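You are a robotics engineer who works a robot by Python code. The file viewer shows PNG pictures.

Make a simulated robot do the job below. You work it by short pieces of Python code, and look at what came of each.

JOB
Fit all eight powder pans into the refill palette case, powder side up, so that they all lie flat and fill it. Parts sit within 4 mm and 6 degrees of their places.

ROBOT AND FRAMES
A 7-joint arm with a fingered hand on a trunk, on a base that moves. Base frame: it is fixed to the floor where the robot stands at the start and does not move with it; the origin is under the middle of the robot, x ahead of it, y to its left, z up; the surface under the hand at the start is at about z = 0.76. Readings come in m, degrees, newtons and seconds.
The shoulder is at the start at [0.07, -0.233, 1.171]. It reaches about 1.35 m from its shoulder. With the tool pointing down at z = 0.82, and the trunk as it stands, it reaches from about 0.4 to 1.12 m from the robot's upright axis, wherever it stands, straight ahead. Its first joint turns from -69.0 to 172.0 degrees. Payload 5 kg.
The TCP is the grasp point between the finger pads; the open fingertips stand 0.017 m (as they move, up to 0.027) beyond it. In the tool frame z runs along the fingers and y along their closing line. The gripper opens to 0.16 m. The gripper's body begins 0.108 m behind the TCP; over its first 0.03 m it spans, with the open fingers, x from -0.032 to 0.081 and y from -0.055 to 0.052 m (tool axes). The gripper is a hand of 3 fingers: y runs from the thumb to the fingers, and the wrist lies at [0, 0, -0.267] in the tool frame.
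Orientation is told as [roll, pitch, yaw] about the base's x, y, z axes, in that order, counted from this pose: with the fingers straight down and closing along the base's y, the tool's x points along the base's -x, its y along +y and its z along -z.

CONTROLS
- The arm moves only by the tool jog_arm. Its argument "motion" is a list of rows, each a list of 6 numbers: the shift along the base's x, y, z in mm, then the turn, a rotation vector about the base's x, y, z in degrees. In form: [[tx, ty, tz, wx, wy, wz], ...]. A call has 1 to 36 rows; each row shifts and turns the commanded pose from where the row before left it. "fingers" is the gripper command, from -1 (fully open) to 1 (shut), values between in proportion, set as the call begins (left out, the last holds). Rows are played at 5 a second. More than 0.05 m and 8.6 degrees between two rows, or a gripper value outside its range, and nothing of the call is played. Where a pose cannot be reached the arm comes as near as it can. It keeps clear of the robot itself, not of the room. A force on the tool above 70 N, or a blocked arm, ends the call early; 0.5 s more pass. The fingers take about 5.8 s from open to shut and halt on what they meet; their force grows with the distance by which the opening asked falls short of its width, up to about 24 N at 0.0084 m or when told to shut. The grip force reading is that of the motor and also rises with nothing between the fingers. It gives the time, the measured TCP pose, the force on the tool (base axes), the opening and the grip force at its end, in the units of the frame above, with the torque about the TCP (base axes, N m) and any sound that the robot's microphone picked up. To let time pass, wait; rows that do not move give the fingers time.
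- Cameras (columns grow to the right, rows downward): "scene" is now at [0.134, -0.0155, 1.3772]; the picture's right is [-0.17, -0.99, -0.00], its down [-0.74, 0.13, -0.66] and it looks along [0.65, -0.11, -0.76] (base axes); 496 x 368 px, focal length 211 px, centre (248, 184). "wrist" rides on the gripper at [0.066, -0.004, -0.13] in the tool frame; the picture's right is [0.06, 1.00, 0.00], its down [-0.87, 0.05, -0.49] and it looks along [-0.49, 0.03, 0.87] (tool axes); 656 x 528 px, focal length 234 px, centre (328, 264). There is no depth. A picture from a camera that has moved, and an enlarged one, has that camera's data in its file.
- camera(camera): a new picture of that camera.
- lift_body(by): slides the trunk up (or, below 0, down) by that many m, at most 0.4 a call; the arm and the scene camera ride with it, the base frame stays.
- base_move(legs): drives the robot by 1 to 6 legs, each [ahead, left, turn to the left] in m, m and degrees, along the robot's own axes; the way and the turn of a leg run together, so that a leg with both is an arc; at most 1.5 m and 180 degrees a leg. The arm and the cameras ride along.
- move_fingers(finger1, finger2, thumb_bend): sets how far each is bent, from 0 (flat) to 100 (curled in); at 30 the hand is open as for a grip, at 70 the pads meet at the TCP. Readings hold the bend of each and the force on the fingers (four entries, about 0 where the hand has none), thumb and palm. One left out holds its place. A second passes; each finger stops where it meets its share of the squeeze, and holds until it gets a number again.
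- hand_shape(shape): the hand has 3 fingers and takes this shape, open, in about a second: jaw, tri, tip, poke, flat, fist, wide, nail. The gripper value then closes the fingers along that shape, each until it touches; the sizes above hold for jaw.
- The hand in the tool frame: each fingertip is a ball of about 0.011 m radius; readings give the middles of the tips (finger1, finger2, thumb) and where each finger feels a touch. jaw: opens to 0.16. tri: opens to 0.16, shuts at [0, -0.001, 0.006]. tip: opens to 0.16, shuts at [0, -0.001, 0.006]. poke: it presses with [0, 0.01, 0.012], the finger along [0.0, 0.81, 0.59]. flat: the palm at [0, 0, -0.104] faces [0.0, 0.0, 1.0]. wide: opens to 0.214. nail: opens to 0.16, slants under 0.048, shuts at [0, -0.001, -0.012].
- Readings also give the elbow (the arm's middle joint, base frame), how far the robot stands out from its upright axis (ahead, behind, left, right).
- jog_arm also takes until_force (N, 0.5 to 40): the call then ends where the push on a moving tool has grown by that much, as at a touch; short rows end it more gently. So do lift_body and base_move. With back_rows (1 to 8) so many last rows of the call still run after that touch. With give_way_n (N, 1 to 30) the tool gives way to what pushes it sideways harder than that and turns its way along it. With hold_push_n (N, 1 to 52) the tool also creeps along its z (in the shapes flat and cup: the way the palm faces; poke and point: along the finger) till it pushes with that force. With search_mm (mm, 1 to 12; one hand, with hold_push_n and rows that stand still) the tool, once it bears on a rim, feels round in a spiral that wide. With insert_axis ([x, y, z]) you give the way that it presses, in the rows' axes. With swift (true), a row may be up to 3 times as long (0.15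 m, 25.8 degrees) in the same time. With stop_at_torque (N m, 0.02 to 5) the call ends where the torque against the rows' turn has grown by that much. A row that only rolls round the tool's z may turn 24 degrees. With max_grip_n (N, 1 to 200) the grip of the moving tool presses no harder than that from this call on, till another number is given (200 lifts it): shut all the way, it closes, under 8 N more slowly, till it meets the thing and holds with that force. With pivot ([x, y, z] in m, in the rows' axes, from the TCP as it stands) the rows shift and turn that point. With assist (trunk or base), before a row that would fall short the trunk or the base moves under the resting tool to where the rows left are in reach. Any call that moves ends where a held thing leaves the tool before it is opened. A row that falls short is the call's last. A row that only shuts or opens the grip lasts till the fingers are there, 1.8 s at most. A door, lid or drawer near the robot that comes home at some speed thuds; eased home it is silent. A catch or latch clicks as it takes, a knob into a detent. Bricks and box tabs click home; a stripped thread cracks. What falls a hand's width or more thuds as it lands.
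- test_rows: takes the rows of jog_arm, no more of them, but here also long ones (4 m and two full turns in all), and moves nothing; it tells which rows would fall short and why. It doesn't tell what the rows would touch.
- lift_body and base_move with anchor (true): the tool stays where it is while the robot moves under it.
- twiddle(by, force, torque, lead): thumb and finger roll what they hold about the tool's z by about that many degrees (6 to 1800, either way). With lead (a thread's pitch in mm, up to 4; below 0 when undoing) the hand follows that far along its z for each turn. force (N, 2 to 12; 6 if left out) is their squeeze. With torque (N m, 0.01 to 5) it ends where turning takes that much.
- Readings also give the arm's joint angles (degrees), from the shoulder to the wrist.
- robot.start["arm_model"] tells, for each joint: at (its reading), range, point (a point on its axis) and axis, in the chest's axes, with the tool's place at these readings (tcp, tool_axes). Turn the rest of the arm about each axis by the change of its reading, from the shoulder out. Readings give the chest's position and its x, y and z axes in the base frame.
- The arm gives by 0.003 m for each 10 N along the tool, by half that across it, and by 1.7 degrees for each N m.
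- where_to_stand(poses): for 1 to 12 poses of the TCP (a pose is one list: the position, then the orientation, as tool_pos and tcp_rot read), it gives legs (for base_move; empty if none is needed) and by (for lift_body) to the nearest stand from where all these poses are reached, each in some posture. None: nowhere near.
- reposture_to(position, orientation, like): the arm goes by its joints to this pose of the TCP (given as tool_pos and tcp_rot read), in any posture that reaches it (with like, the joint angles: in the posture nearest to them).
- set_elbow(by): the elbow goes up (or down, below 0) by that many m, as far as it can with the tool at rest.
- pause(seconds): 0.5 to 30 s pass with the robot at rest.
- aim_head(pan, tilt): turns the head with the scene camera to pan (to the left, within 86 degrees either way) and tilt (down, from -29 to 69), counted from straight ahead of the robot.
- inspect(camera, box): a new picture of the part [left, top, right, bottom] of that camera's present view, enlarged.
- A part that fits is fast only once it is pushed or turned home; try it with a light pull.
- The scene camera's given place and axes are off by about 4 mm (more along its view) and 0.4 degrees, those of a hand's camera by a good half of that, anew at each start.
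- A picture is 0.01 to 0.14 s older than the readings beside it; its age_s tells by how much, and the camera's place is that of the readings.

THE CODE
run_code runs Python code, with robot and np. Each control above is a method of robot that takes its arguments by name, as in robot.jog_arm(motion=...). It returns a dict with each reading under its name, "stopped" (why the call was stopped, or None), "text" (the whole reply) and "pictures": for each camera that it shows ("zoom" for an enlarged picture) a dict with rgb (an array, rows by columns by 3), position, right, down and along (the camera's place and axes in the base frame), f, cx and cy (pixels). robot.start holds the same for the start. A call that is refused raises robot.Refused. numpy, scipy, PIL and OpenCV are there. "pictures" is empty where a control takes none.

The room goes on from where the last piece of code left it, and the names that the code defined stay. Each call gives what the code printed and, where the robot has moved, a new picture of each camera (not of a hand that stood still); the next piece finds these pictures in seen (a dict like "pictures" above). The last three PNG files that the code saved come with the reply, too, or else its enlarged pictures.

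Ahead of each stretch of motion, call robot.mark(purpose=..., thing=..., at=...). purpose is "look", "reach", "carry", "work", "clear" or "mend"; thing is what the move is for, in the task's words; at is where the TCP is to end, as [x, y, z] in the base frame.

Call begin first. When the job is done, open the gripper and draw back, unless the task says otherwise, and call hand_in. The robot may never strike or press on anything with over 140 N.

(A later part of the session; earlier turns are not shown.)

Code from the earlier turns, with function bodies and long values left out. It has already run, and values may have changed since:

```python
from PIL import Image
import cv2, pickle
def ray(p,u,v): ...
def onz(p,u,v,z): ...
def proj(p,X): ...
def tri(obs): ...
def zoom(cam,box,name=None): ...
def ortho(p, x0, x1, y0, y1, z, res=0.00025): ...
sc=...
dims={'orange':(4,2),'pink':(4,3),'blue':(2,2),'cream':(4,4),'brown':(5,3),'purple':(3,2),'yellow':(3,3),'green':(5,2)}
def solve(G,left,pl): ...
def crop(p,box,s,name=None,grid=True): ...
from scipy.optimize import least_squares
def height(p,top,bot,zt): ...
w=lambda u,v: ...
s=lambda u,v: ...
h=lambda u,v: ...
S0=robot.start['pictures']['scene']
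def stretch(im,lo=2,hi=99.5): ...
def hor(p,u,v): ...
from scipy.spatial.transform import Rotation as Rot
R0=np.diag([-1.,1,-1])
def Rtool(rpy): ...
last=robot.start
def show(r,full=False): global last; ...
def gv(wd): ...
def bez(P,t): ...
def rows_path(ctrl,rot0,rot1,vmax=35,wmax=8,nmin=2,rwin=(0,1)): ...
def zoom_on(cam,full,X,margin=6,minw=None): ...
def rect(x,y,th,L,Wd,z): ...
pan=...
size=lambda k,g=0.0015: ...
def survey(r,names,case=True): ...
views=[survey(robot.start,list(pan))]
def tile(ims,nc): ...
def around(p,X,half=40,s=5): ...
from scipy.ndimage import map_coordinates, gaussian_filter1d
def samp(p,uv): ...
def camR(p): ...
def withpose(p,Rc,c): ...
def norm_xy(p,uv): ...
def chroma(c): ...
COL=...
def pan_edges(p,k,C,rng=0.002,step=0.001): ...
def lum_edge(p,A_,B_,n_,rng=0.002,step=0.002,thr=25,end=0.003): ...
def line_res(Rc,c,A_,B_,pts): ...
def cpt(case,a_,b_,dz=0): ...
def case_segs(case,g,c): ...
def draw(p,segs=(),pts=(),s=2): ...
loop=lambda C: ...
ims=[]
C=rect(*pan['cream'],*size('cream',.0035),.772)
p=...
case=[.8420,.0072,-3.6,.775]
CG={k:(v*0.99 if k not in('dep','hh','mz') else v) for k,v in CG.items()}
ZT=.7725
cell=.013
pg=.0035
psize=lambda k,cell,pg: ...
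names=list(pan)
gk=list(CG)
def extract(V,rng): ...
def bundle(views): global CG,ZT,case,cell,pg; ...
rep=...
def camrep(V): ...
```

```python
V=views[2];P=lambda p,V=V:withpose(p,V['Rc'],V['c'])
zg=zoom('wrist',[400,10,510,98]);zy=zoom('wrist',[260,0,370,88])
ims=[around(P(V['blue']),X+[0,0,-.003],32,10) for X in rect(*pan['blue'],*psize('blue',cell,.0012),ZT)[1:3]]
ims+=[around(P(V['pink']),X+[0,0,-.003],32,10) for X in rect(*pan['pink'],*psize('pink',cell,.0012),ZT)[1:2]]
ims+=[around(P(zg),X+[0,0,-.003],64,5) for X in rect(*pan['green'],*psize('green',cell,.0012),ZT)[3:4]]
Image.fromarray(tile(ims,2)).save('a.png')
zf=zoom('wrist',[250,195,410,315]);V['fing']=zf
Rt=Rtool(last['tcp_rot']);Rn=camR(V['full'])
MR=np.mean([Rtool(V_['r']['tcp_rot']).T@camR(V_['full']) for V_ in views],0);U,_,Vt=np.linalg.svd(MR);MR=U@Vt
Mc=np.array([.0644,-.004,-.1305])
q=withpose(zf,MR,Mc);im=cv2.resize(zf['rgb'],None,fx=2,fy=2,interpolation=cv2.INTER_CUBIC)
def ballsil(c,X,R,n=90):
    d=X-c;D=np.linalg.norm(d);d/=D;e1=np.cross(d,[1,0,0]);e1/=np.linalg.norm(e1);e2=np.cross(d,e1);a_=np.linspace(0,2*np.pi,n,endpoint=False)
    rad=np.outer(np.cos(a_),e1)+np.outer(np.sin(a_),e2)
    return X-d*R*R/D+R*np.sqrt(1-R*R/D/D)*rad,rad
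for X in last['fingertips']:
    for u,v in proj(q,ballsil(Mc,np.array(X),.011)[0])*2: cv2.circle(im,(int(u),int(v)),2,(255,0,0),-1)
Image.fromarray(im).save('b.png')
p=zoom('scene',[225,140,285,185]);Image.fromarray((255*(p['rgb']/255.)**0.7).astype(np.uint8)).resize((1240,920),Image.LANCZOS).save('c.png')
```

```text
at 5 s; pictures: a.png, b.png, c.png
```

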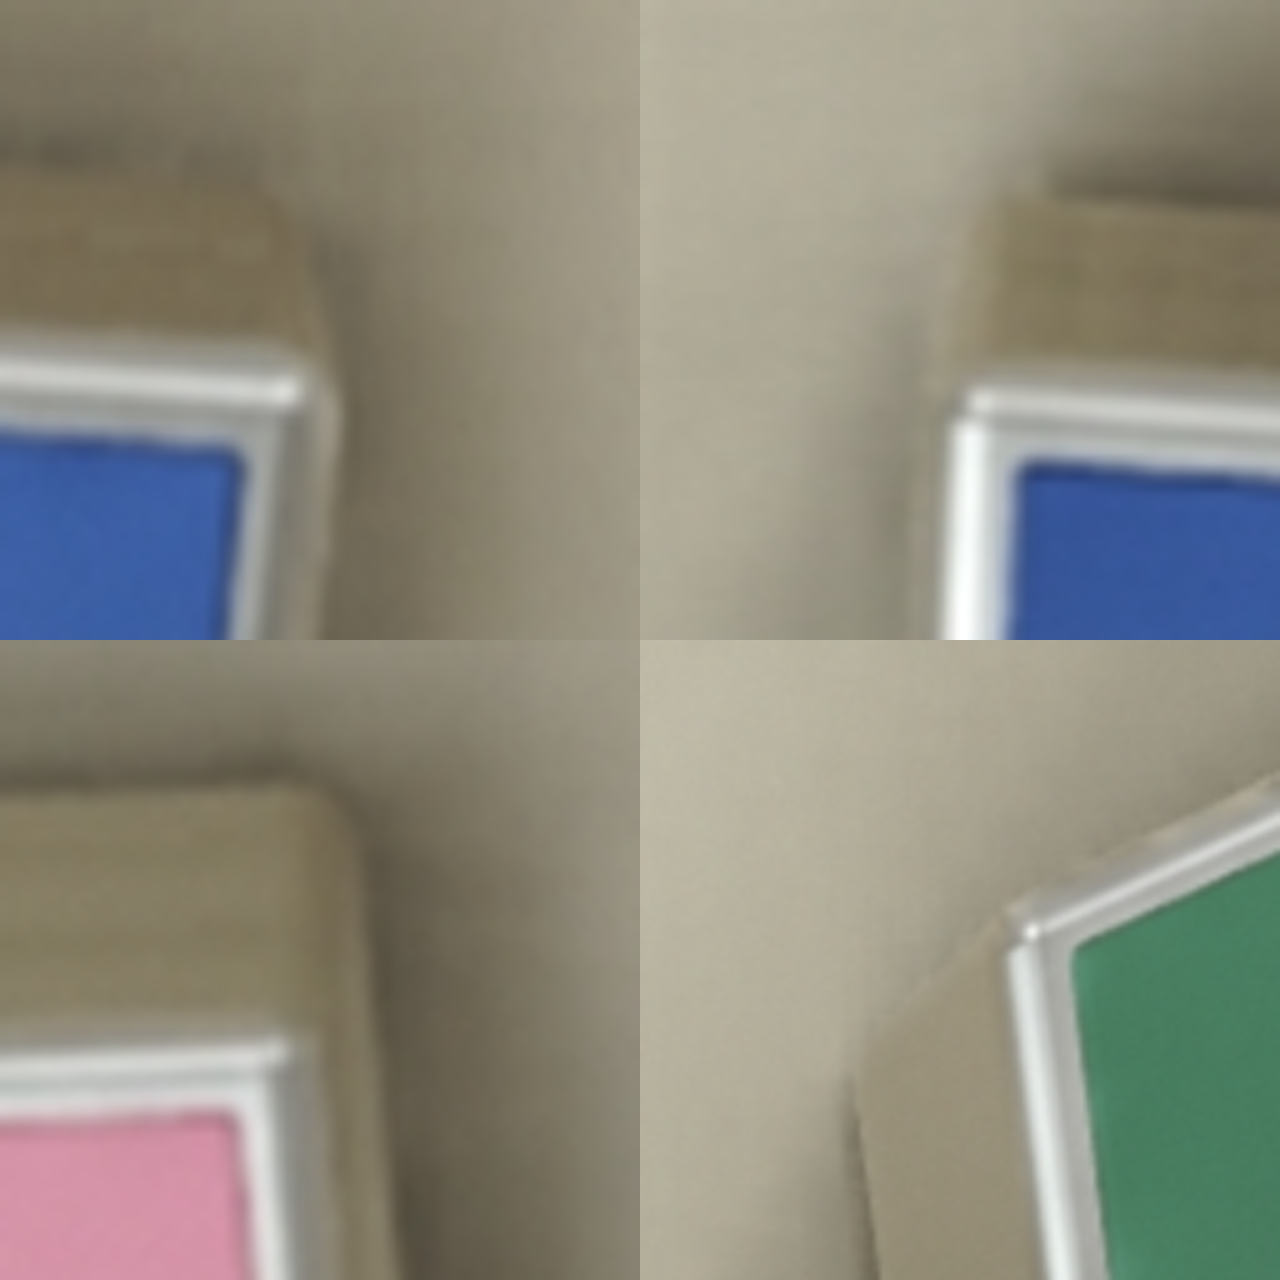

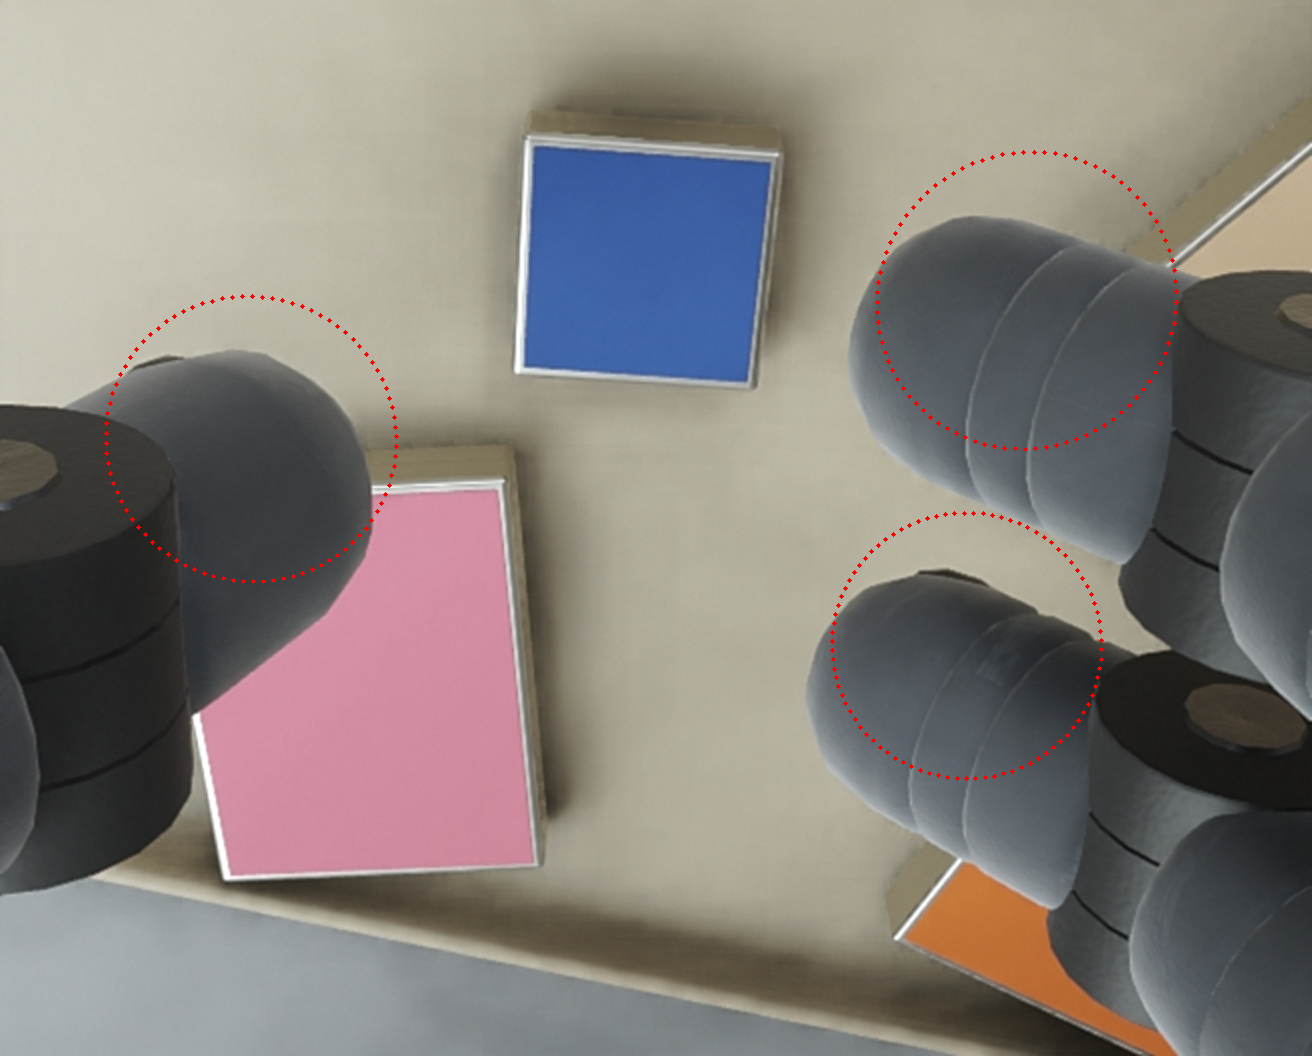

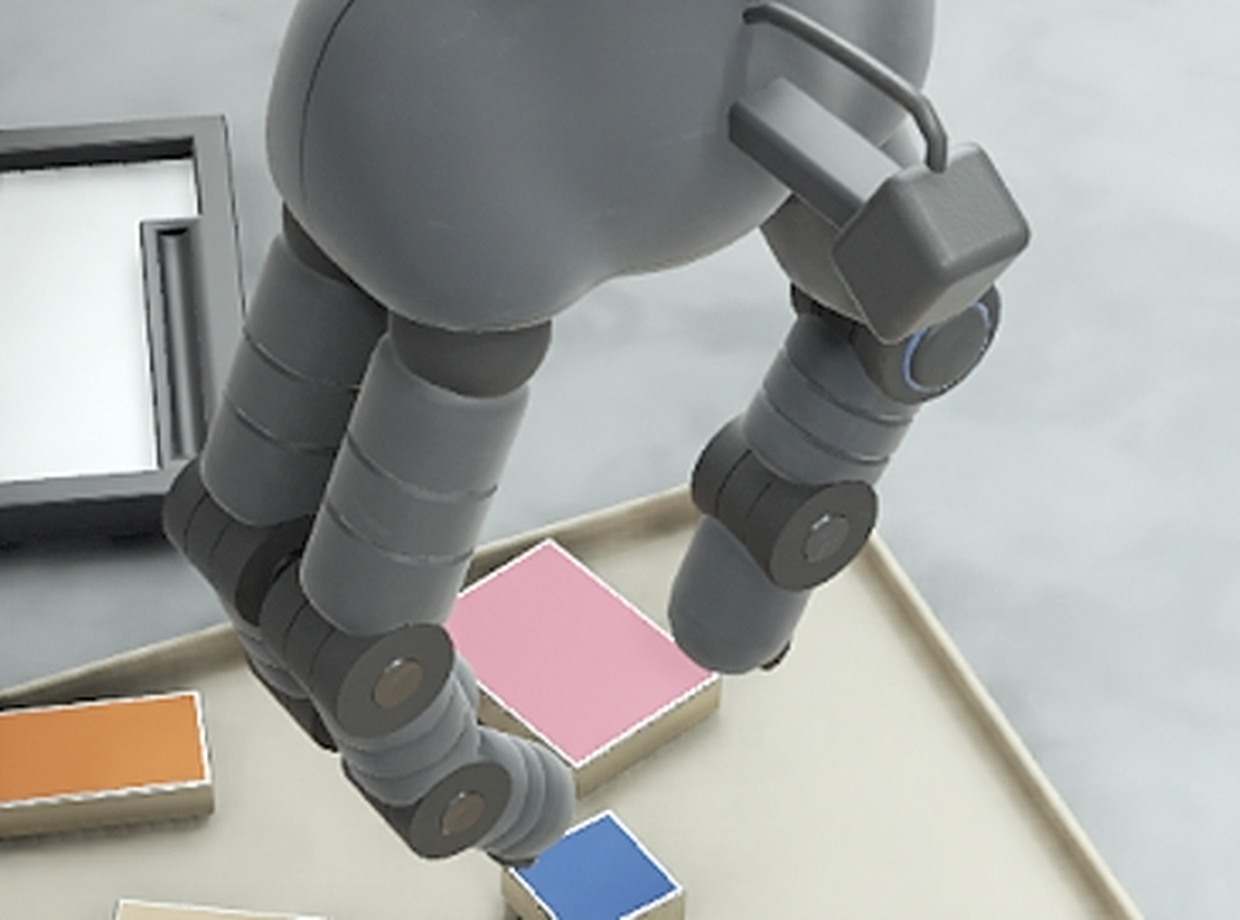

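```python
def ball_pts(p,Mc,X,R,angs,rng=0.002):
    q=withpose(p,MR,Mc);S,rad=ballsil(Mc,np.array(X),R,120);o=np.linspace(-rng-.0005,rng+.0005,101);pts=[]
    cuv=proj(q,np.array(X))[0]
    for s_,r_ in zip(S,rad):
        uv=proj(q,s_+o[:,None]*r_);d=uv[50]-cuv;a_=np.degrees(np.arctan2(-d[1],d[0]))
        if (a_-angs[0])%360>(angs[1]-angs[0]): continue
        I=samp(q,uv[None])[0].mean(-1)
        if np.isnan(I).any(): continue
        px=np.linalg.norm(uv[1]-uv[0]);g=gaussian_filter1d(I,max(1,.6/px),order=1);m=np.argmax(g)
        if abs(o[m])<rng and g[m]/px>8: pts.append(uv[m])
    return norm_xy(p,np.array(pts).reshape(-1,2))
Mc=np.array([.069,-.002,-.1295]);Rb=[.0105,.0105,.0115]
obsl=[(views[2]['fing'],views[2]['r']['fingertips']),(views[1]['pink'],views[1]['r']['fingertips']),(views[1]['orange'],views[1]['r']['fingertips']),(views[1]['case'],views[1]['r']['fingertips']),(views[0]['pink'],views[0]['r']['fingertips'])]
for it in range(3):
    O=[]
    for p,ft in obsl:
        for i in range(3):
            e=ball_pts(p,Mc,ft[i],Rb[i],(95,215) if i<2 else ((-25,85) if p is not obsl[4][0] else (10,120)),.002 if it==0 else .001)
            if len(e)>3: O.append((p,i,np.array(ft[i]),e))
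    def f(x):
        res=[]
        for p,i,X,e in O:
            d=(MR@e.T).T;d/=np.linalg.norm(d,axis=1)[:,None];res.append((np.linalg.norm(np.cross(X-x[:3],d),axis=1)-x[3 if i<2 else 4])*1e3)
        return np.concatenate(res)
    s_=least_squares(f,np.r_[Mc,Rb[0],Rb[2]],loss='soft_l1',f_scale=.2,x_scale=.001);Mc=s_.x[:3];Rb=[s_.x[3],s_.x[3],s_.x[4]]
    print(np.round(s_.x*1e3,2),np.std(s_.fun),[(i,len(e)) for p,i,X,e in O])
Image.fromarray(draw(zf,(),[e for p,i,X,e in O if p is zf])).save('a.png')
zj=zoom('wrist',[110,190,530,330],'b.png')
```

```text
[  68.     -1.5  -128.66   10.25   11.57] 0.311001881303079 [(0, 37), (1, 36), (2, 37), (2, 34), (0, 22), (1, 13), (1, 11), (2, 33)]
[  67.97   -1.55 -128.67   10.28   11.52] 0.3133811617041141 [(0, 38), (1, 37), (2, 37), (2, 35), (0, 24), (1, 15), (1, 12), (2, 33)]
[  67.97   -1.54 -128.67   10.27   11.52] 0.3206446500795696 [(0, 37), (1, 37), (2, 37), (2, 35), (0, 24), (1, 14), (1, 13), (2, 33)]
at 5 s; pictures: a.png, b.png
```

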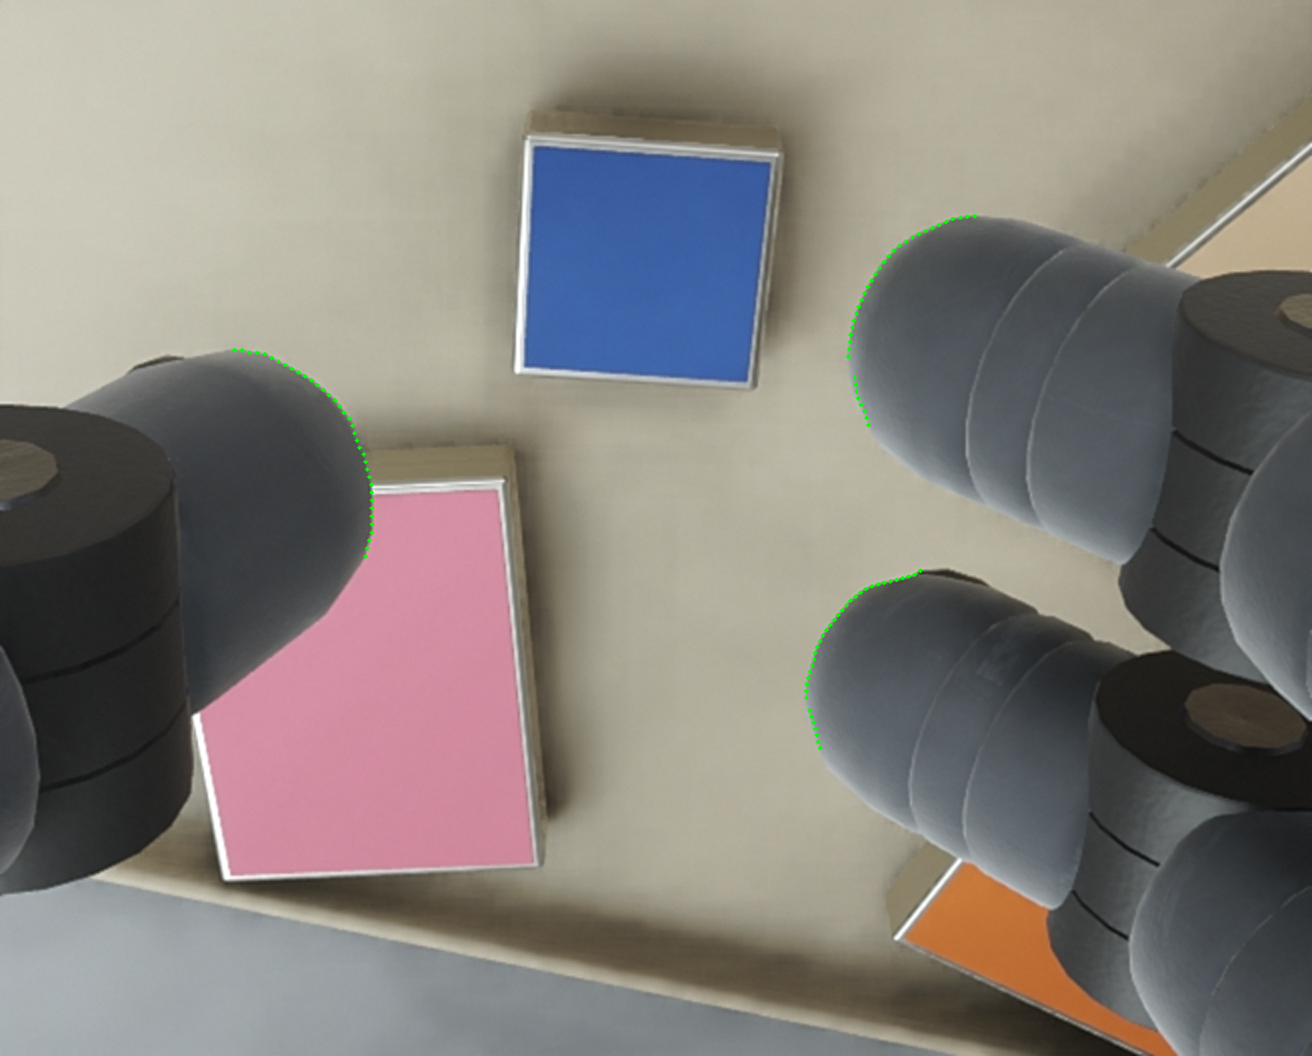

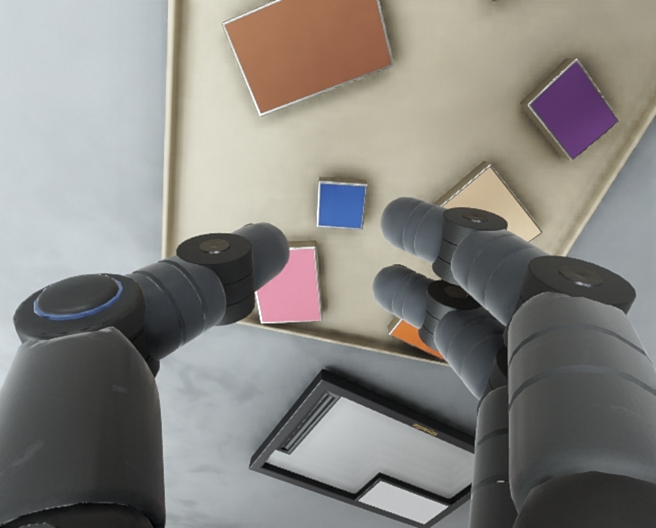

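```python
panz={k:ZT for k in names}
def pcorn(k): return rect(*pan[k],*psize(k,cell,pg),panz[k])
def fit_cam(pics,Rc,c,ks,usecase=True,rngs=(.004,.002,.001),prior=(0.004,0.5),verbose=True,skip=()):
    Rc0,c0=Rc.copy(),c.copy()
    for rng in rngs:
        O=[]
        for p in pics:
            q=withpose(p,Rc,c)
            for k in ks: O+=[(s_[0],s_[1],e,k) for s_,e in zip(loop(pcorn(k)),pan_edges(q,k,pcorn(k),rng)) if len(e)>2]
            if usecase:
                for i,s_ in enumerate(case_segs(case,CG,c)):
                    if i in skip: continue
                    e=lum_edge(q,*s_,rng=rng)
                    if len(e)>2: O.append((s_[0],s_[1],e,'c%d'%i))
        def f(x):
            R_=Rot.from_rotvec(x[3:]).as_matrix()@Rc;c_=c+x[:3]
            return np.concatenate([line_res(R_,c_,A_,B_,e) for A_,B_,e,_ in O]+[(c_-c0)/prior[0],Rot.from_matrix(R_@Rc0.T).as_rotvec(degrees=True)/prior[1]])
        s_=least_squares(f,np.zeros(6),loss='soft_l1',f_scale=1,x_scale=.001)
        s_=least_squares(f,s_.x,loss='cauchy',f_scale=1,x_scale=.001)
        Rc=Rot.from_rotvec(s_.x[3:]).as_matrix()@Rc;c=c+s_.x[:3]
    if verbose: print('fit n',len(s_.fun),'med|r|',round(np.median(abs(s_.fun)),2),'shift',np.round((c-c0)*1e3,2),'rot',np.round(Rot.from_matrix(Rc@Rc0.T).as_rotvec(degrees=True),2))
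    return Rc,c,O
sA=zoom('scene',[215,140,297,202]);sB=zoom('scene',[180,132,262,194]);sC=zoom('scene',[220,180,302,242]);sD=zoom('scene',[225,140,285,185])
# first guess from hand-picked corners
def f(x):
    R_=Rot.from_rotvec(x[3:]).as_matrix()@camR(S0);res=[]
    for k,(p,c_) in sc.items(): res.append(proj(withpose(p,R_,S0['position']+x[:3]),[*pan[k][:2],ZT])[0]-np.mean(c_,0)/2)
    return np.r_[np.ravel(res),x[:3]/.005*.3,x[3:]/.007*.3]
x=least_squares(f,np.zeros(6),x_scale=.001).x;print(x)
Rs,cs_,O=fit_cam([sA,sB,sC],Rot.from_rotvec(x[3:]).as_matrix()@camR(sA),sA['position']+x[:3],names)
SdR=Rs@camR(sA).T;Sdc=cs_-sA['position']
def tool_of(Rc,c):
    Rt=Rc@MR.T;return Rt,c-Rt@Mc
Rt,tp=tool_of(V['Rc'],V['c']);print('tcp',tp,Rot.from_matrix(Rt@R0).as_euler('xyz',degrees=True))
q=withpose(sD,Rs,cs_)
for nm,a_,b_ in (('thumb dist joint',(822,538),(zj,211,247)),('f1 dist joint',(462,812),(zj,476,219)),('thumb nail',(772,667),(zf,85,178))):
    X,e=tri([(q,a_[0]/2.5,a_[1]/2.5),(P(b_[0]),*b_[1:])]);print(nm,np.round(Rt.T@(X-tp)*1e3,1),np.round(e,4))
for nm,uv,xs in (('thumb nail',(772,668),(0,.004,.007)),('f1 nail',(528,866),(.015,.019,.022))):
    o,d=ray(q,uv[0]/2.5,uv[1]/2.5);o=Rt.T@(o-tp);d=Rt.T@d
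    for x_ in xs: print(nm,np.round((o+d*(x_-o[0])/d[0])*1e3,1))
ims=[ortho(P(views[i][k],views[i]),.68,.76,-.09,.02,z,.0002) for z in (.772,.7745) for i,k in ((0,'orange'),(1,'orange'))]+[ortho(withpose(sA,Rs,cs_),.68,.76,-.09,.02,z,.0002) for z in (.772,.7745)]
Image.fromarray(tile(ims,2)).save('a.png')
```

```text
[ 0.01143101 -0.00228003  0.00390226  0.00094576  0.00199645  0.00030488]
fit n 2657 med|r| 0.39 shift [-1.94 -0.42 -0.15] rot [ 0.09 -0.11 -0.08]
tcp [ 0.66692742 -0.1282075   0.82810494] [-0.04031418  0.14841149 24.50179198]
thumb dist joint [ 10.6 -41.8 -16.4] [0.0006 0.0006]
f1 dist joint [ 26.   46.6 -13.9] [0.0002 0.0002]
thumb nail [  6.5 -35.4  16.2] [0.0005 0.0005]
thumb nail [  0.  -40.1  24.5]
thumb nail [  4.  -36.9  19.2]
thumb nail [  7.  -34.4  15.2]
f1 nail [15.  25.2 24.1]
f1 nail [19.  28.  18.6]
f1 nail [22.  30.  14.4]
at 5 s; pictures: a.png
```

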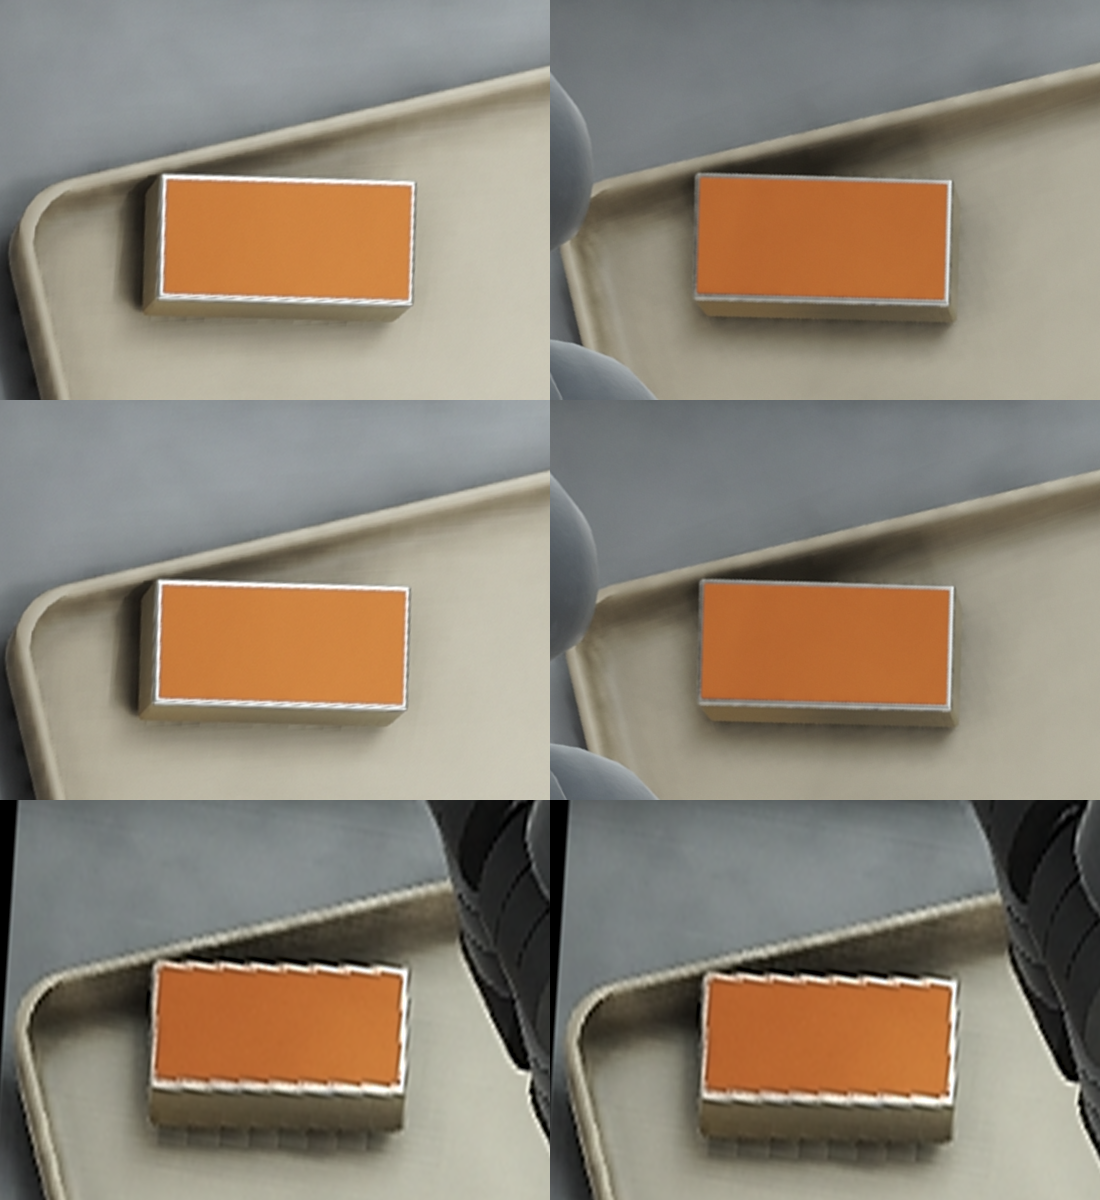

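```python
eul=lambda Rt:Rot.from_matrix(Rt@R0).as_euler('xyz',degrees=True)
for V_ in views:
    Rt,tp=tool_of(V_['Rc'],V_['c']);print(np.round(tp*1e3,2),np.round(eul(Rt),2),np.round((tp-V_['r']['tool_pos'])*1e3,2))
Mn=np.mean([Rtool(V_['r']['tcp_rot']).T@(V_['full']['position']-np.array(V_['r']['tool_pos'])) for V_ in views],0)
# offset between my picture frame and the readings' frame
def tcp_from_reading(full):
    Rt=camR(full)@MR.T;return Rt,np.array(full['position'])-Rt@Mn
OFF=tp-tcp_from_reading(views[2]['full'])[1]
cur={'Rt':Rt,'tp':tp};log=[]
def locate(ks,usecase=False,held=None,rngs=(.003,.0015,.0008),skip=(),extra=()):
    global OFF
    full=robot.camera(camera='wrist')['pictures']['wrist']
    Rt,tp=tcp_from_reading(full);tp0=tp.copy();tp=tp+OFF;Rc,c=Rt@MR,tp+Rt@Mc;fq=withpose(full,Rc,c)
    pics=[]
    if usecase:
        for a_,b_ in((-30,45),(-30,-45),(30,45),(30,-45)):
            pics.append(zoom_on('wrist',fq,rect(*cpt(case,a_,b_)[:2],case[2],.064,.096,case[3]),3))
    else: pics=[zoom_on('wrist',fq,pcorn(k),10) for k in ks]
    pics=[p for p in pics if p is not None]
    Rc,c,O=fit_cam(pics,Rc,c,ks,usecase,rngs,skip=skip)
    Rt,tp=tool_of(Rc,c);OFF=tp-tp0
    cur.update(Rt=Rt,tp=tp,Rc=Rc,c=c,pics=pics,O=O,full=withpose(full,Rc,c));log.append(dict(cur,r=last))
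    print('TCP',np.round(tp*1e3,2),np.round(eul(Rt),2),'OFF',np.round(OFF*1e3,2))
def move(target,rot,via=(),fingers=None,vmax=35,nmin=2,rwin=(0,1),pad=0,full=False,**kw):
    rows=rows_path([cur['tp'],*via,target],eul(cur['Rt']),rot,vmax=vmax,nmin=nmin,rwin=rwin)+[[0]*6]*pad
    if fingers is not None: kw['fingers']=fingers
    r=show(robot.jog_arm(motion=rows,**kw),full);print('aim',np.round(np.array(target)*1e3,2),np.round(rot,2),len(rows),'rows')
    cur['tp']=np.array(target);cur['Rt']=Rtool(rot);return r
def mark(purpose,thing,at): robot.mark(purpose=purpose,thing=thing,at=[round(float(x),4) for x in np.array(at)-OFF])
k='brown';T=np.array([*pan[k][:2],ZT+.0105+.003]);psi=pan[k][2]
mark('reach','brown powder pan',T-[0,0,.003])
move(T,[0,0,psi],via=[T+[0,0,.04],T+[0,0,.035]],fingers=gv(.049),vmax=14,rwin=(0,.75))
locate(['brown','yellow','green','purple'])
Image.fromarray(draw(withpose(cur['pics'][0],cur['Rc'],cur['c']),loop(pcorn(k)))).save('a.png')
```

```text
[ 614.92  128.2  1046.23] [-0.    0.08 -0.02] [ 4.42 -2.1   0.83]
[654.79 -85.61 921.91] [-0.08 -0.19 15.94] [ 3.99 -1.11  2.21]
[ 666.93 -128.21  828.1 ] [-0.04  0.15 24.5 ] [ 3.83 -2.01  2.3 ]
stopped: None | clock 8.9 | tool_pos [0.6011, -0.1699, 0.7889] | tcp_rot [-0.1, 0.2, -43.2] | force [-0.5, -0.3, -0.4] | width 0.0492 | finger_force 0.1 | finger forces [0.1, 0.1, 0.0, 0.1, 0.1, 0.0] | fingertips [[0.0155, 0.0346, 0.0066], [-0.0146, 0.0349, 0.0065], [-0.0005, -0.0364, 0.0052]]
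{"joints allow a turn about the tool's z of": [40.0, -300.0]}
aim [ 605.35 -172.52  790.21] [  0.     0.   -43.28] 15 rows
fit n 518 med|r| 0.23 shift [-1.68 -1.33  1.48] rot [ 0.   -0.01 -0.02]
TCP [ 604.88 -172.42  790.6 ] [ -0.07   0.09 -43.29] OFF [ 2.42 -2.15  2.72]
at 9 s; pictures: scene, wrist, a.png
```

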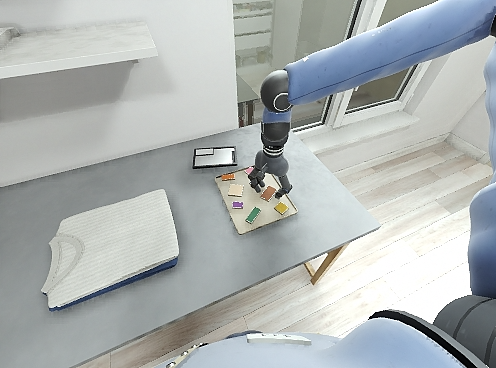

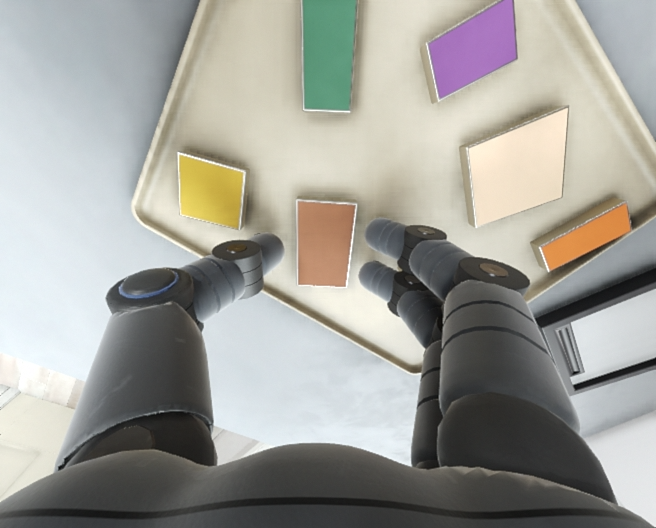

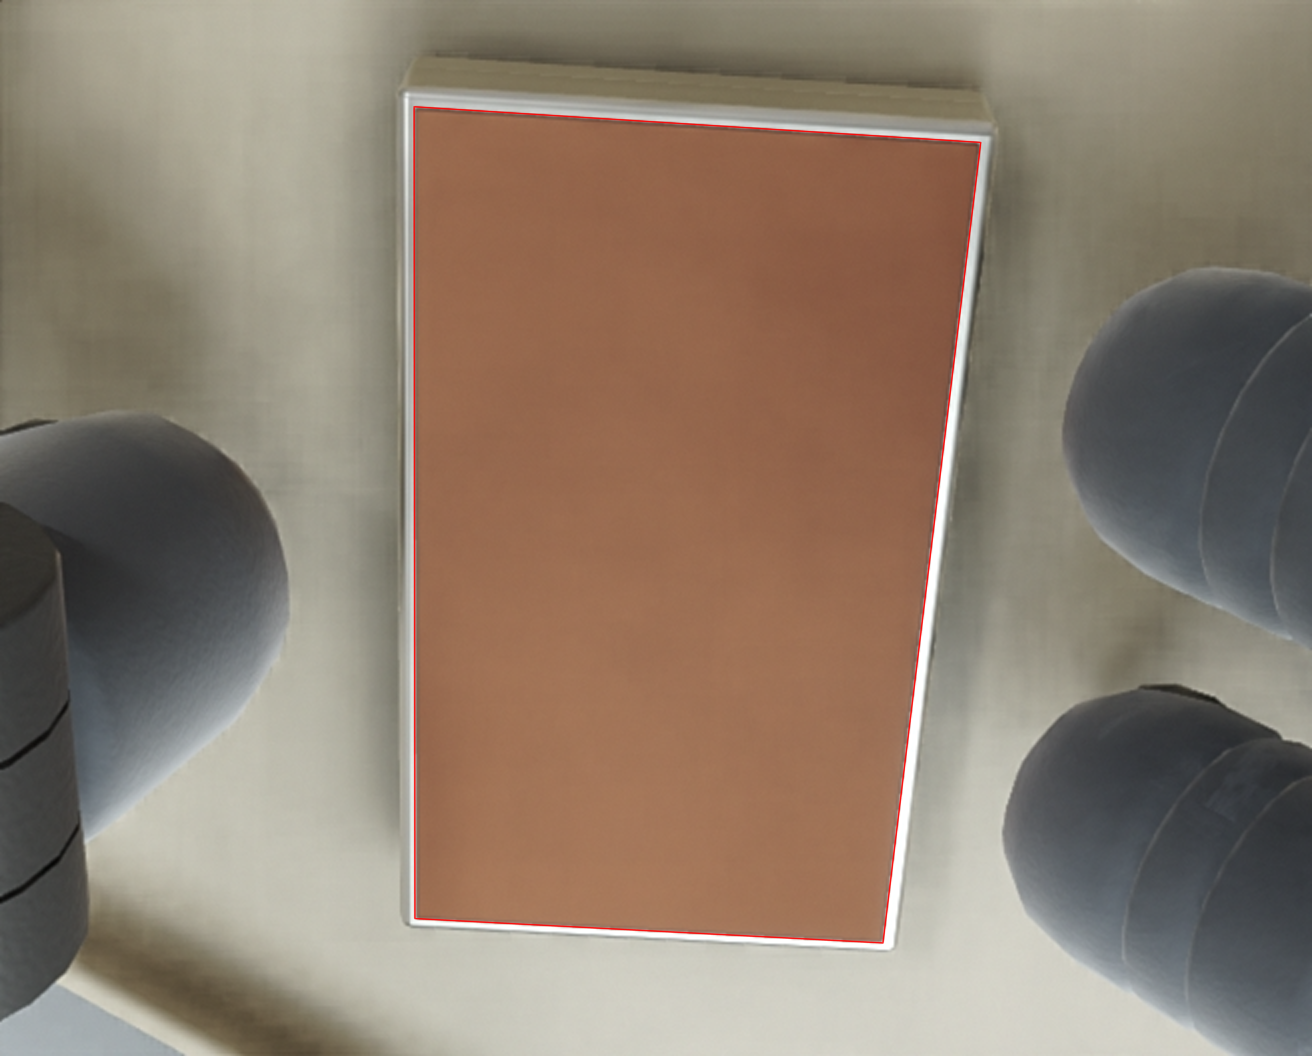

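```python
PC=lambda p:withpose(p,cur['Rc'],cur['c'])
q=PC(cur['pics'][0]);C=pcorn('brown')
for i in (0,2,3):
    A_,B_=C[i],C[(i+1)%4];n_=(A_+B_)/2-C.mean(0);n_/=np.linalg.norm(n_)
    o=np.arange(-.0004,.0021,.0001);X=A_+np.linspace(.1,.9,60)[:,None,None]*(B_-A_)+o[None,:,None]*n_
    I=samp(q,proj(q,X.reshape(-1,3)).reshape(60,len(o),2)).mean(0);print(i,[(round(a_*1e3,1),int(b_)) for a_,b_ in zip(o,I[:,2])])
zo=PC(zoom('wrist',[525,190,635,278]));zc=PC(zoom('wrist',[440,138,550,232]))
ims=[]
for p,k_,j in ((zo,'orange',1),(zo,'orange',0),(zc,'cream',1),(zc,'cream',2)):
    X=rect(*pan[k_],*psize(k_,cell,.0008),ZT)[j];u0,v0=proj(p,X-[0,0,.004])[0];im=around(p,X-[0,0,.004],64,5)
    for dz in range(0,11):
        u,v=proj(p,X-[0,0,dz/1e3])[0];cv2.circle(im,(int((u-u0+63.5)*5),int((v-v0+63.5)*5)),2,(255,0,0) if dz%5 else (0,0,255),-1)
    ims.append(im)
Image.fromarray(tile(ims,2)).save('a.png')
```

```text
0 [(np.float64(-0.4), 82), (np.float64(-0.3), 82), (np.float64(-0.2), 87), (np.float64(-0.1), 115), (np.float64(-0.0), 175), (np.float64(0.1), 231), (np.float64(0.2), 246), (np.float64(0.3), 248), (np.float64(0.4), 248), (np.float64(0.5), 243), (np.float64(0.6), 226), (np.float64(0.7), 196), (np.float64(0.8), 155), (np.float64(0.9), 123), (np.float64(1.0), 114), (np.float64(1.1), 118), (np.float64(1.2), 121), (np.float64(1.3), 120), (np.float64(1.4), 119), (np.float64(1.5), 119), (np.float64(1.6), 119), (np.float64(1.7), 119), (np.float64(1.8), 119), (np.float64(1.9), 119), (np.float64(2.0), 119)]
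2 [(np.float64(-0.4), 79), (np.float64(-0.3), 79), (np.float64(-0.2), 87), (np.float64(-0.1), 115), (np.float64(-0.0), 156), (np.float64(0.1), 190), (np.float64(0.2), 195), (np.float64(0.3), 190), (np.float64(0.4), 181), (np.float64(0.5), 180), (np.float64(0.6), 158), (np.float64(0.7), 137), (np.float64(0.8), 126), (np.float64(0.9), 129), (np.float64(1.0), 133), (np.float64(1.1), 127), (np.float64(1.2), 116), (np.float64(1.3), 112), (np.float64(1.4), 113), (np.float64(1.5), 114), (np.float64(1.6), 115), (np.float64(1.7), 116), (np.float64(1.8), 117), (np.float64(1.9), 118), (np.float64(2.0), 120)]
3 [(np.float64(-0.4), 94), (np.float64(-0.3), 95), (np.float64(-0.2), 103), (np.float64(-0.1), 124), (np.float64(-0.0), 162), (np.float64(0.1), 211), (np.float64(0.2), 241), (np.float64(0.3), 251), (np.float64(0.4), 251), (np.float64(0.5), 238), (np.float64(0.6), 207), (np.float64(0.7), 176), (np.float64(0.8), 168), (np.float64(0.9), 178), (np.float64(1.0), 186), (np.float64(1.1), 190), (np.float64(1.2), 190), (np.float64(1.3), 189), (np.float64(1.4), 189), (np.float64(1.5), 188), (np.float64(1.6), 189), (np.float64(1.7), 189), (np.float64(1.8), 189), (np.float64(1.9), 189), (np.float64(2.0), 190)]
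at 9 s; pictures: a.png
```

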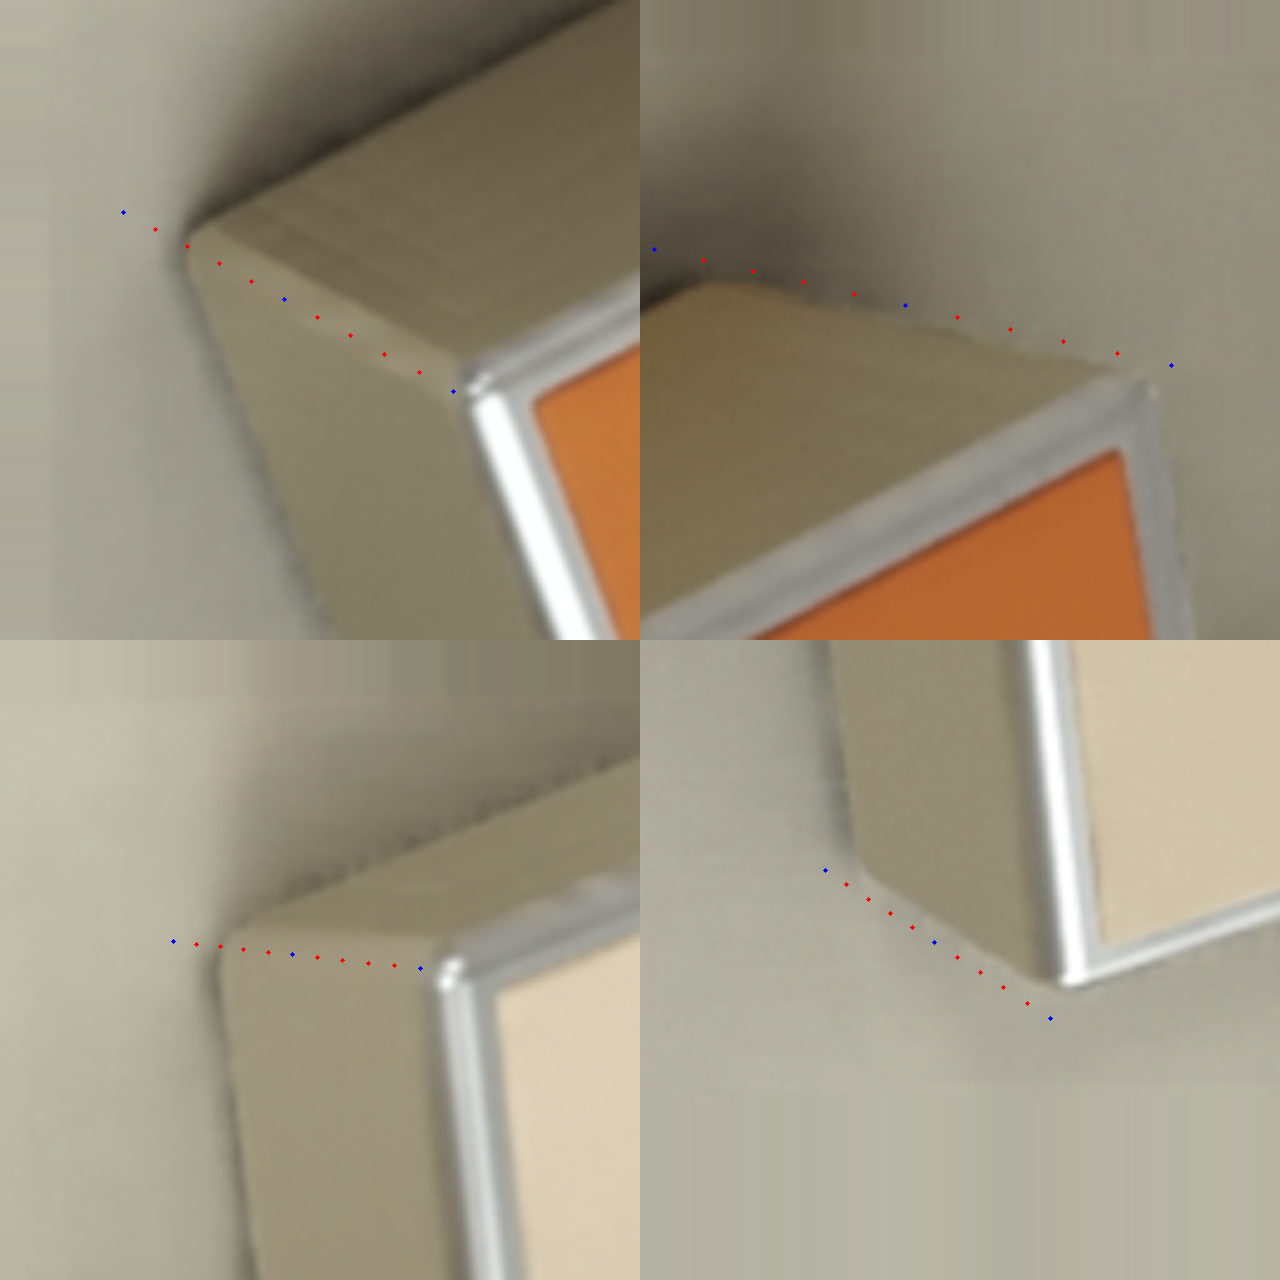

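```python
TH=.0091;OG=.0009
held={}
def pcl(k,g=None):
    L,Wd=psize(k,cell,pg if g is None else g);return rect(0,0,0,L,Wd,0)
def fit_pan6(p,k,Rp,cp,rngs=(.003,.0015,.0008),pics=None):
    """6-dof pose of a pan, in the frame in which p is posed"""
    Rp0,cp0=Rp.copy(),cp.copy();pics=pics or [p]
    for rng in rngs:
        E=[pan_edges(q,k,pcl(k)@Rp.T+cp,rng,step=.0006) for q in pics]
        def f(x):
            R_=Rot.from_rotvec(x[3:]).as_matrix()@Rp;C=pcl(k)@R_.T+cp+x[:3]
            return np.concatenate([line_res(camR(q),q['position'],s_[0],s_[1],e) for q,E_ in zip(pics,E) for s_,e in zip(loop(C),E_)]+[(cp+x[:3]-cp0)/.003,Rot.from_matrix(R_@Rp0.T).as_rotvec(degrees=True)/3])
        s_=least_squares(f,np.zeros(6),loss='soft_l1',f_scale=.7,x_scale=.001);s_=least_squares(f,s_.x,loss='cauchy',f_scale=.7,x_scale=.001)
        Rp=Rot.from_rotvec(s_.x[3:]).as_matrix()@Rp;cp=cp+s_.x[:3]
    return Rp,cp,[[len(e) for e in E_] for E_ in E],np.median(abs(s_.fun))
def set_held(k):
    Rp=Rot.from_euler('z',pan[k][2],degrees=True).as_matrix();cp=np.array([*pan[k][:2],panz[k]])
    held.update(k=k,R=cur['Rt'].T@Rp,c=cur['Rt'].T@(cp-cur['tp']))
def see_held(name='a.png'):
    k=held['k'];fq=withpose(views[0]['full'],MR,Mc)
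    p=withpose(zoom_on('wrist',fq,pcl(k)@held['R'].T+held['c'],12),MR,Mc)
    Rp,cp,n_,e=fit_pan6(p,k,held['R'],held['c']);held.update(R=Rp,c=cp,pic=p)
    print('in hand',np.round(cp*1e3,2),'normal tilt (tool x,y)',np.round(np.degrees(Rp[:2,2]),2),'yaw',round(np.degrees(np.arctan2(Rp[1,0],-Rp[0,0])),2),n_,round(e,2))
    if name: Image.fromarray(draw(p,loop(pcl(k)@Rp.T+cp))).save(name)
still=lambda n:[[0]*6]*n
T=np.array([*pan[k][:2],ZT+.0105])+cur['Rt']@[0,.0003,0]
move(T,[0,0,psi],fingers=gv(.043))
locate(['brown','yellow','green','purple']);set_held(k)
r=show(robot.jog_arm(motion=still(1),fingers=1,max_grip_n=5));print(r['text'])
see_held()
```

```text
stopped: None | clock 9.7 | tool_pos [0.601, -0.1694, 0.7854] | tcp_rot [-0.1, 0.2, -43.2] | force [0.3, 0.3, -0.7] | width 0.0434 | finger_force 0.1 | finger forces [0.0, 0.0, 0.1, 0.0, 0.1, 0.1] | fingertips [[0.015, 0.0313, 0.0056], [-0.0152, 0.031, 0.0063], [0.0001, -0.0329, 0.0038]]
{"joints allow a turn about the tool's z of": [40.0, -300.0]}
aim [ 605.55 -172.3   787.21] [  0.     0.   -43.28] 2 rows
fit n 515 med|r| 0.21 shift [2.21 0.73 0.4 ] rot [-0.06  0.02 -0.06]
TCP [ 604.75 -171.89  787.49] [ -0.09   0.11 -43.27] OFF [ 4.53 -1.6   3.14]
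stopped: None | clock 11.0 | tool_pos [0.6019, -0.1699, 0.7858] | tcp_rot [-0.1, 0.2, -43.2] | force [-0.9, -0.4, 1.5] | width 0.0307 | finger_force 5.1 | finger forces [1.0, 1.2, 0.1, 0.0, 2.6, 0.1] | fingertips [[0.0151, 0.0254, 0.0056], [-0.0148, 0.0257, 0.0063], [-0.0002, -0.0251, 0.0043]]
{'mean force': [0.1, 0.09, 0.58], 'touch': [[0.0153, 0.0183, 0.0131], [-0.0148, 0.0178, 0.0123], [0.0003, -0.0201, 0.0129]], "joints allow a turn about the tool's z of": [40.0, -300.0]}
clock: 11.0
tool_pos: [0.6019, -0.1699, 0.7858]
tcp_rot: [-0.1, 0.2, -43.2]
force: [-0.9, -0.4, 1.5]
mean force: [0.1, 0.09, 0.58]
wrist_torque: [-0.01, -0.02, 0.03]
width: 0.0307
finger_force: 5.1
shape: tri
bend: [63.0, 63.0, 62.0]
finger forces: [1.0, 1.2, 0.1, 0.0, 2.6, 0.1]
fingertips: [[0.0151, 0.0254, 0.0056], [-0.0148, 0.0257, 0.0063], [-0.0002, -0.0251, 0.0043]]
touch: [[0.0153, 0.0183, 0.0131], [-0.0148, 0.0178, 0.0123], [0.0003, -0.0201, 0.0129]]
joint angles: [111.0, 37.3, -121.0, 126.3, -66.2, 3.1, 128.4]
elbow: [0.5098, -0.549, 1.3199]
joints allow a turn about the tool's z of: [40.0, -300.0]
trunk travel left (down, up): [-0.561, 0.379]
robot x, y, heading: [-0.0032, -0.0003, 0.0]
stands out: [0.672, 0.28, 0.28, 0.648]
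chest position: [0.005, -0.0035, 1.1716]
chest axes: [[1.0, 0.0, -0.0041], [0.0, 1.0, 0.0037], [0.0041, -0.0037, 1.0]]
head pan, tilt: [-9.6, 48.8]
in hand [-0.83 -1.27 11.58] normal tilt (tool x,y) [ 0.16 -0.1 ] yaw 0.0 [[65, 55, 65, 55]] 0.2
at 11 s; pictures: scene, wrist, a.png
```

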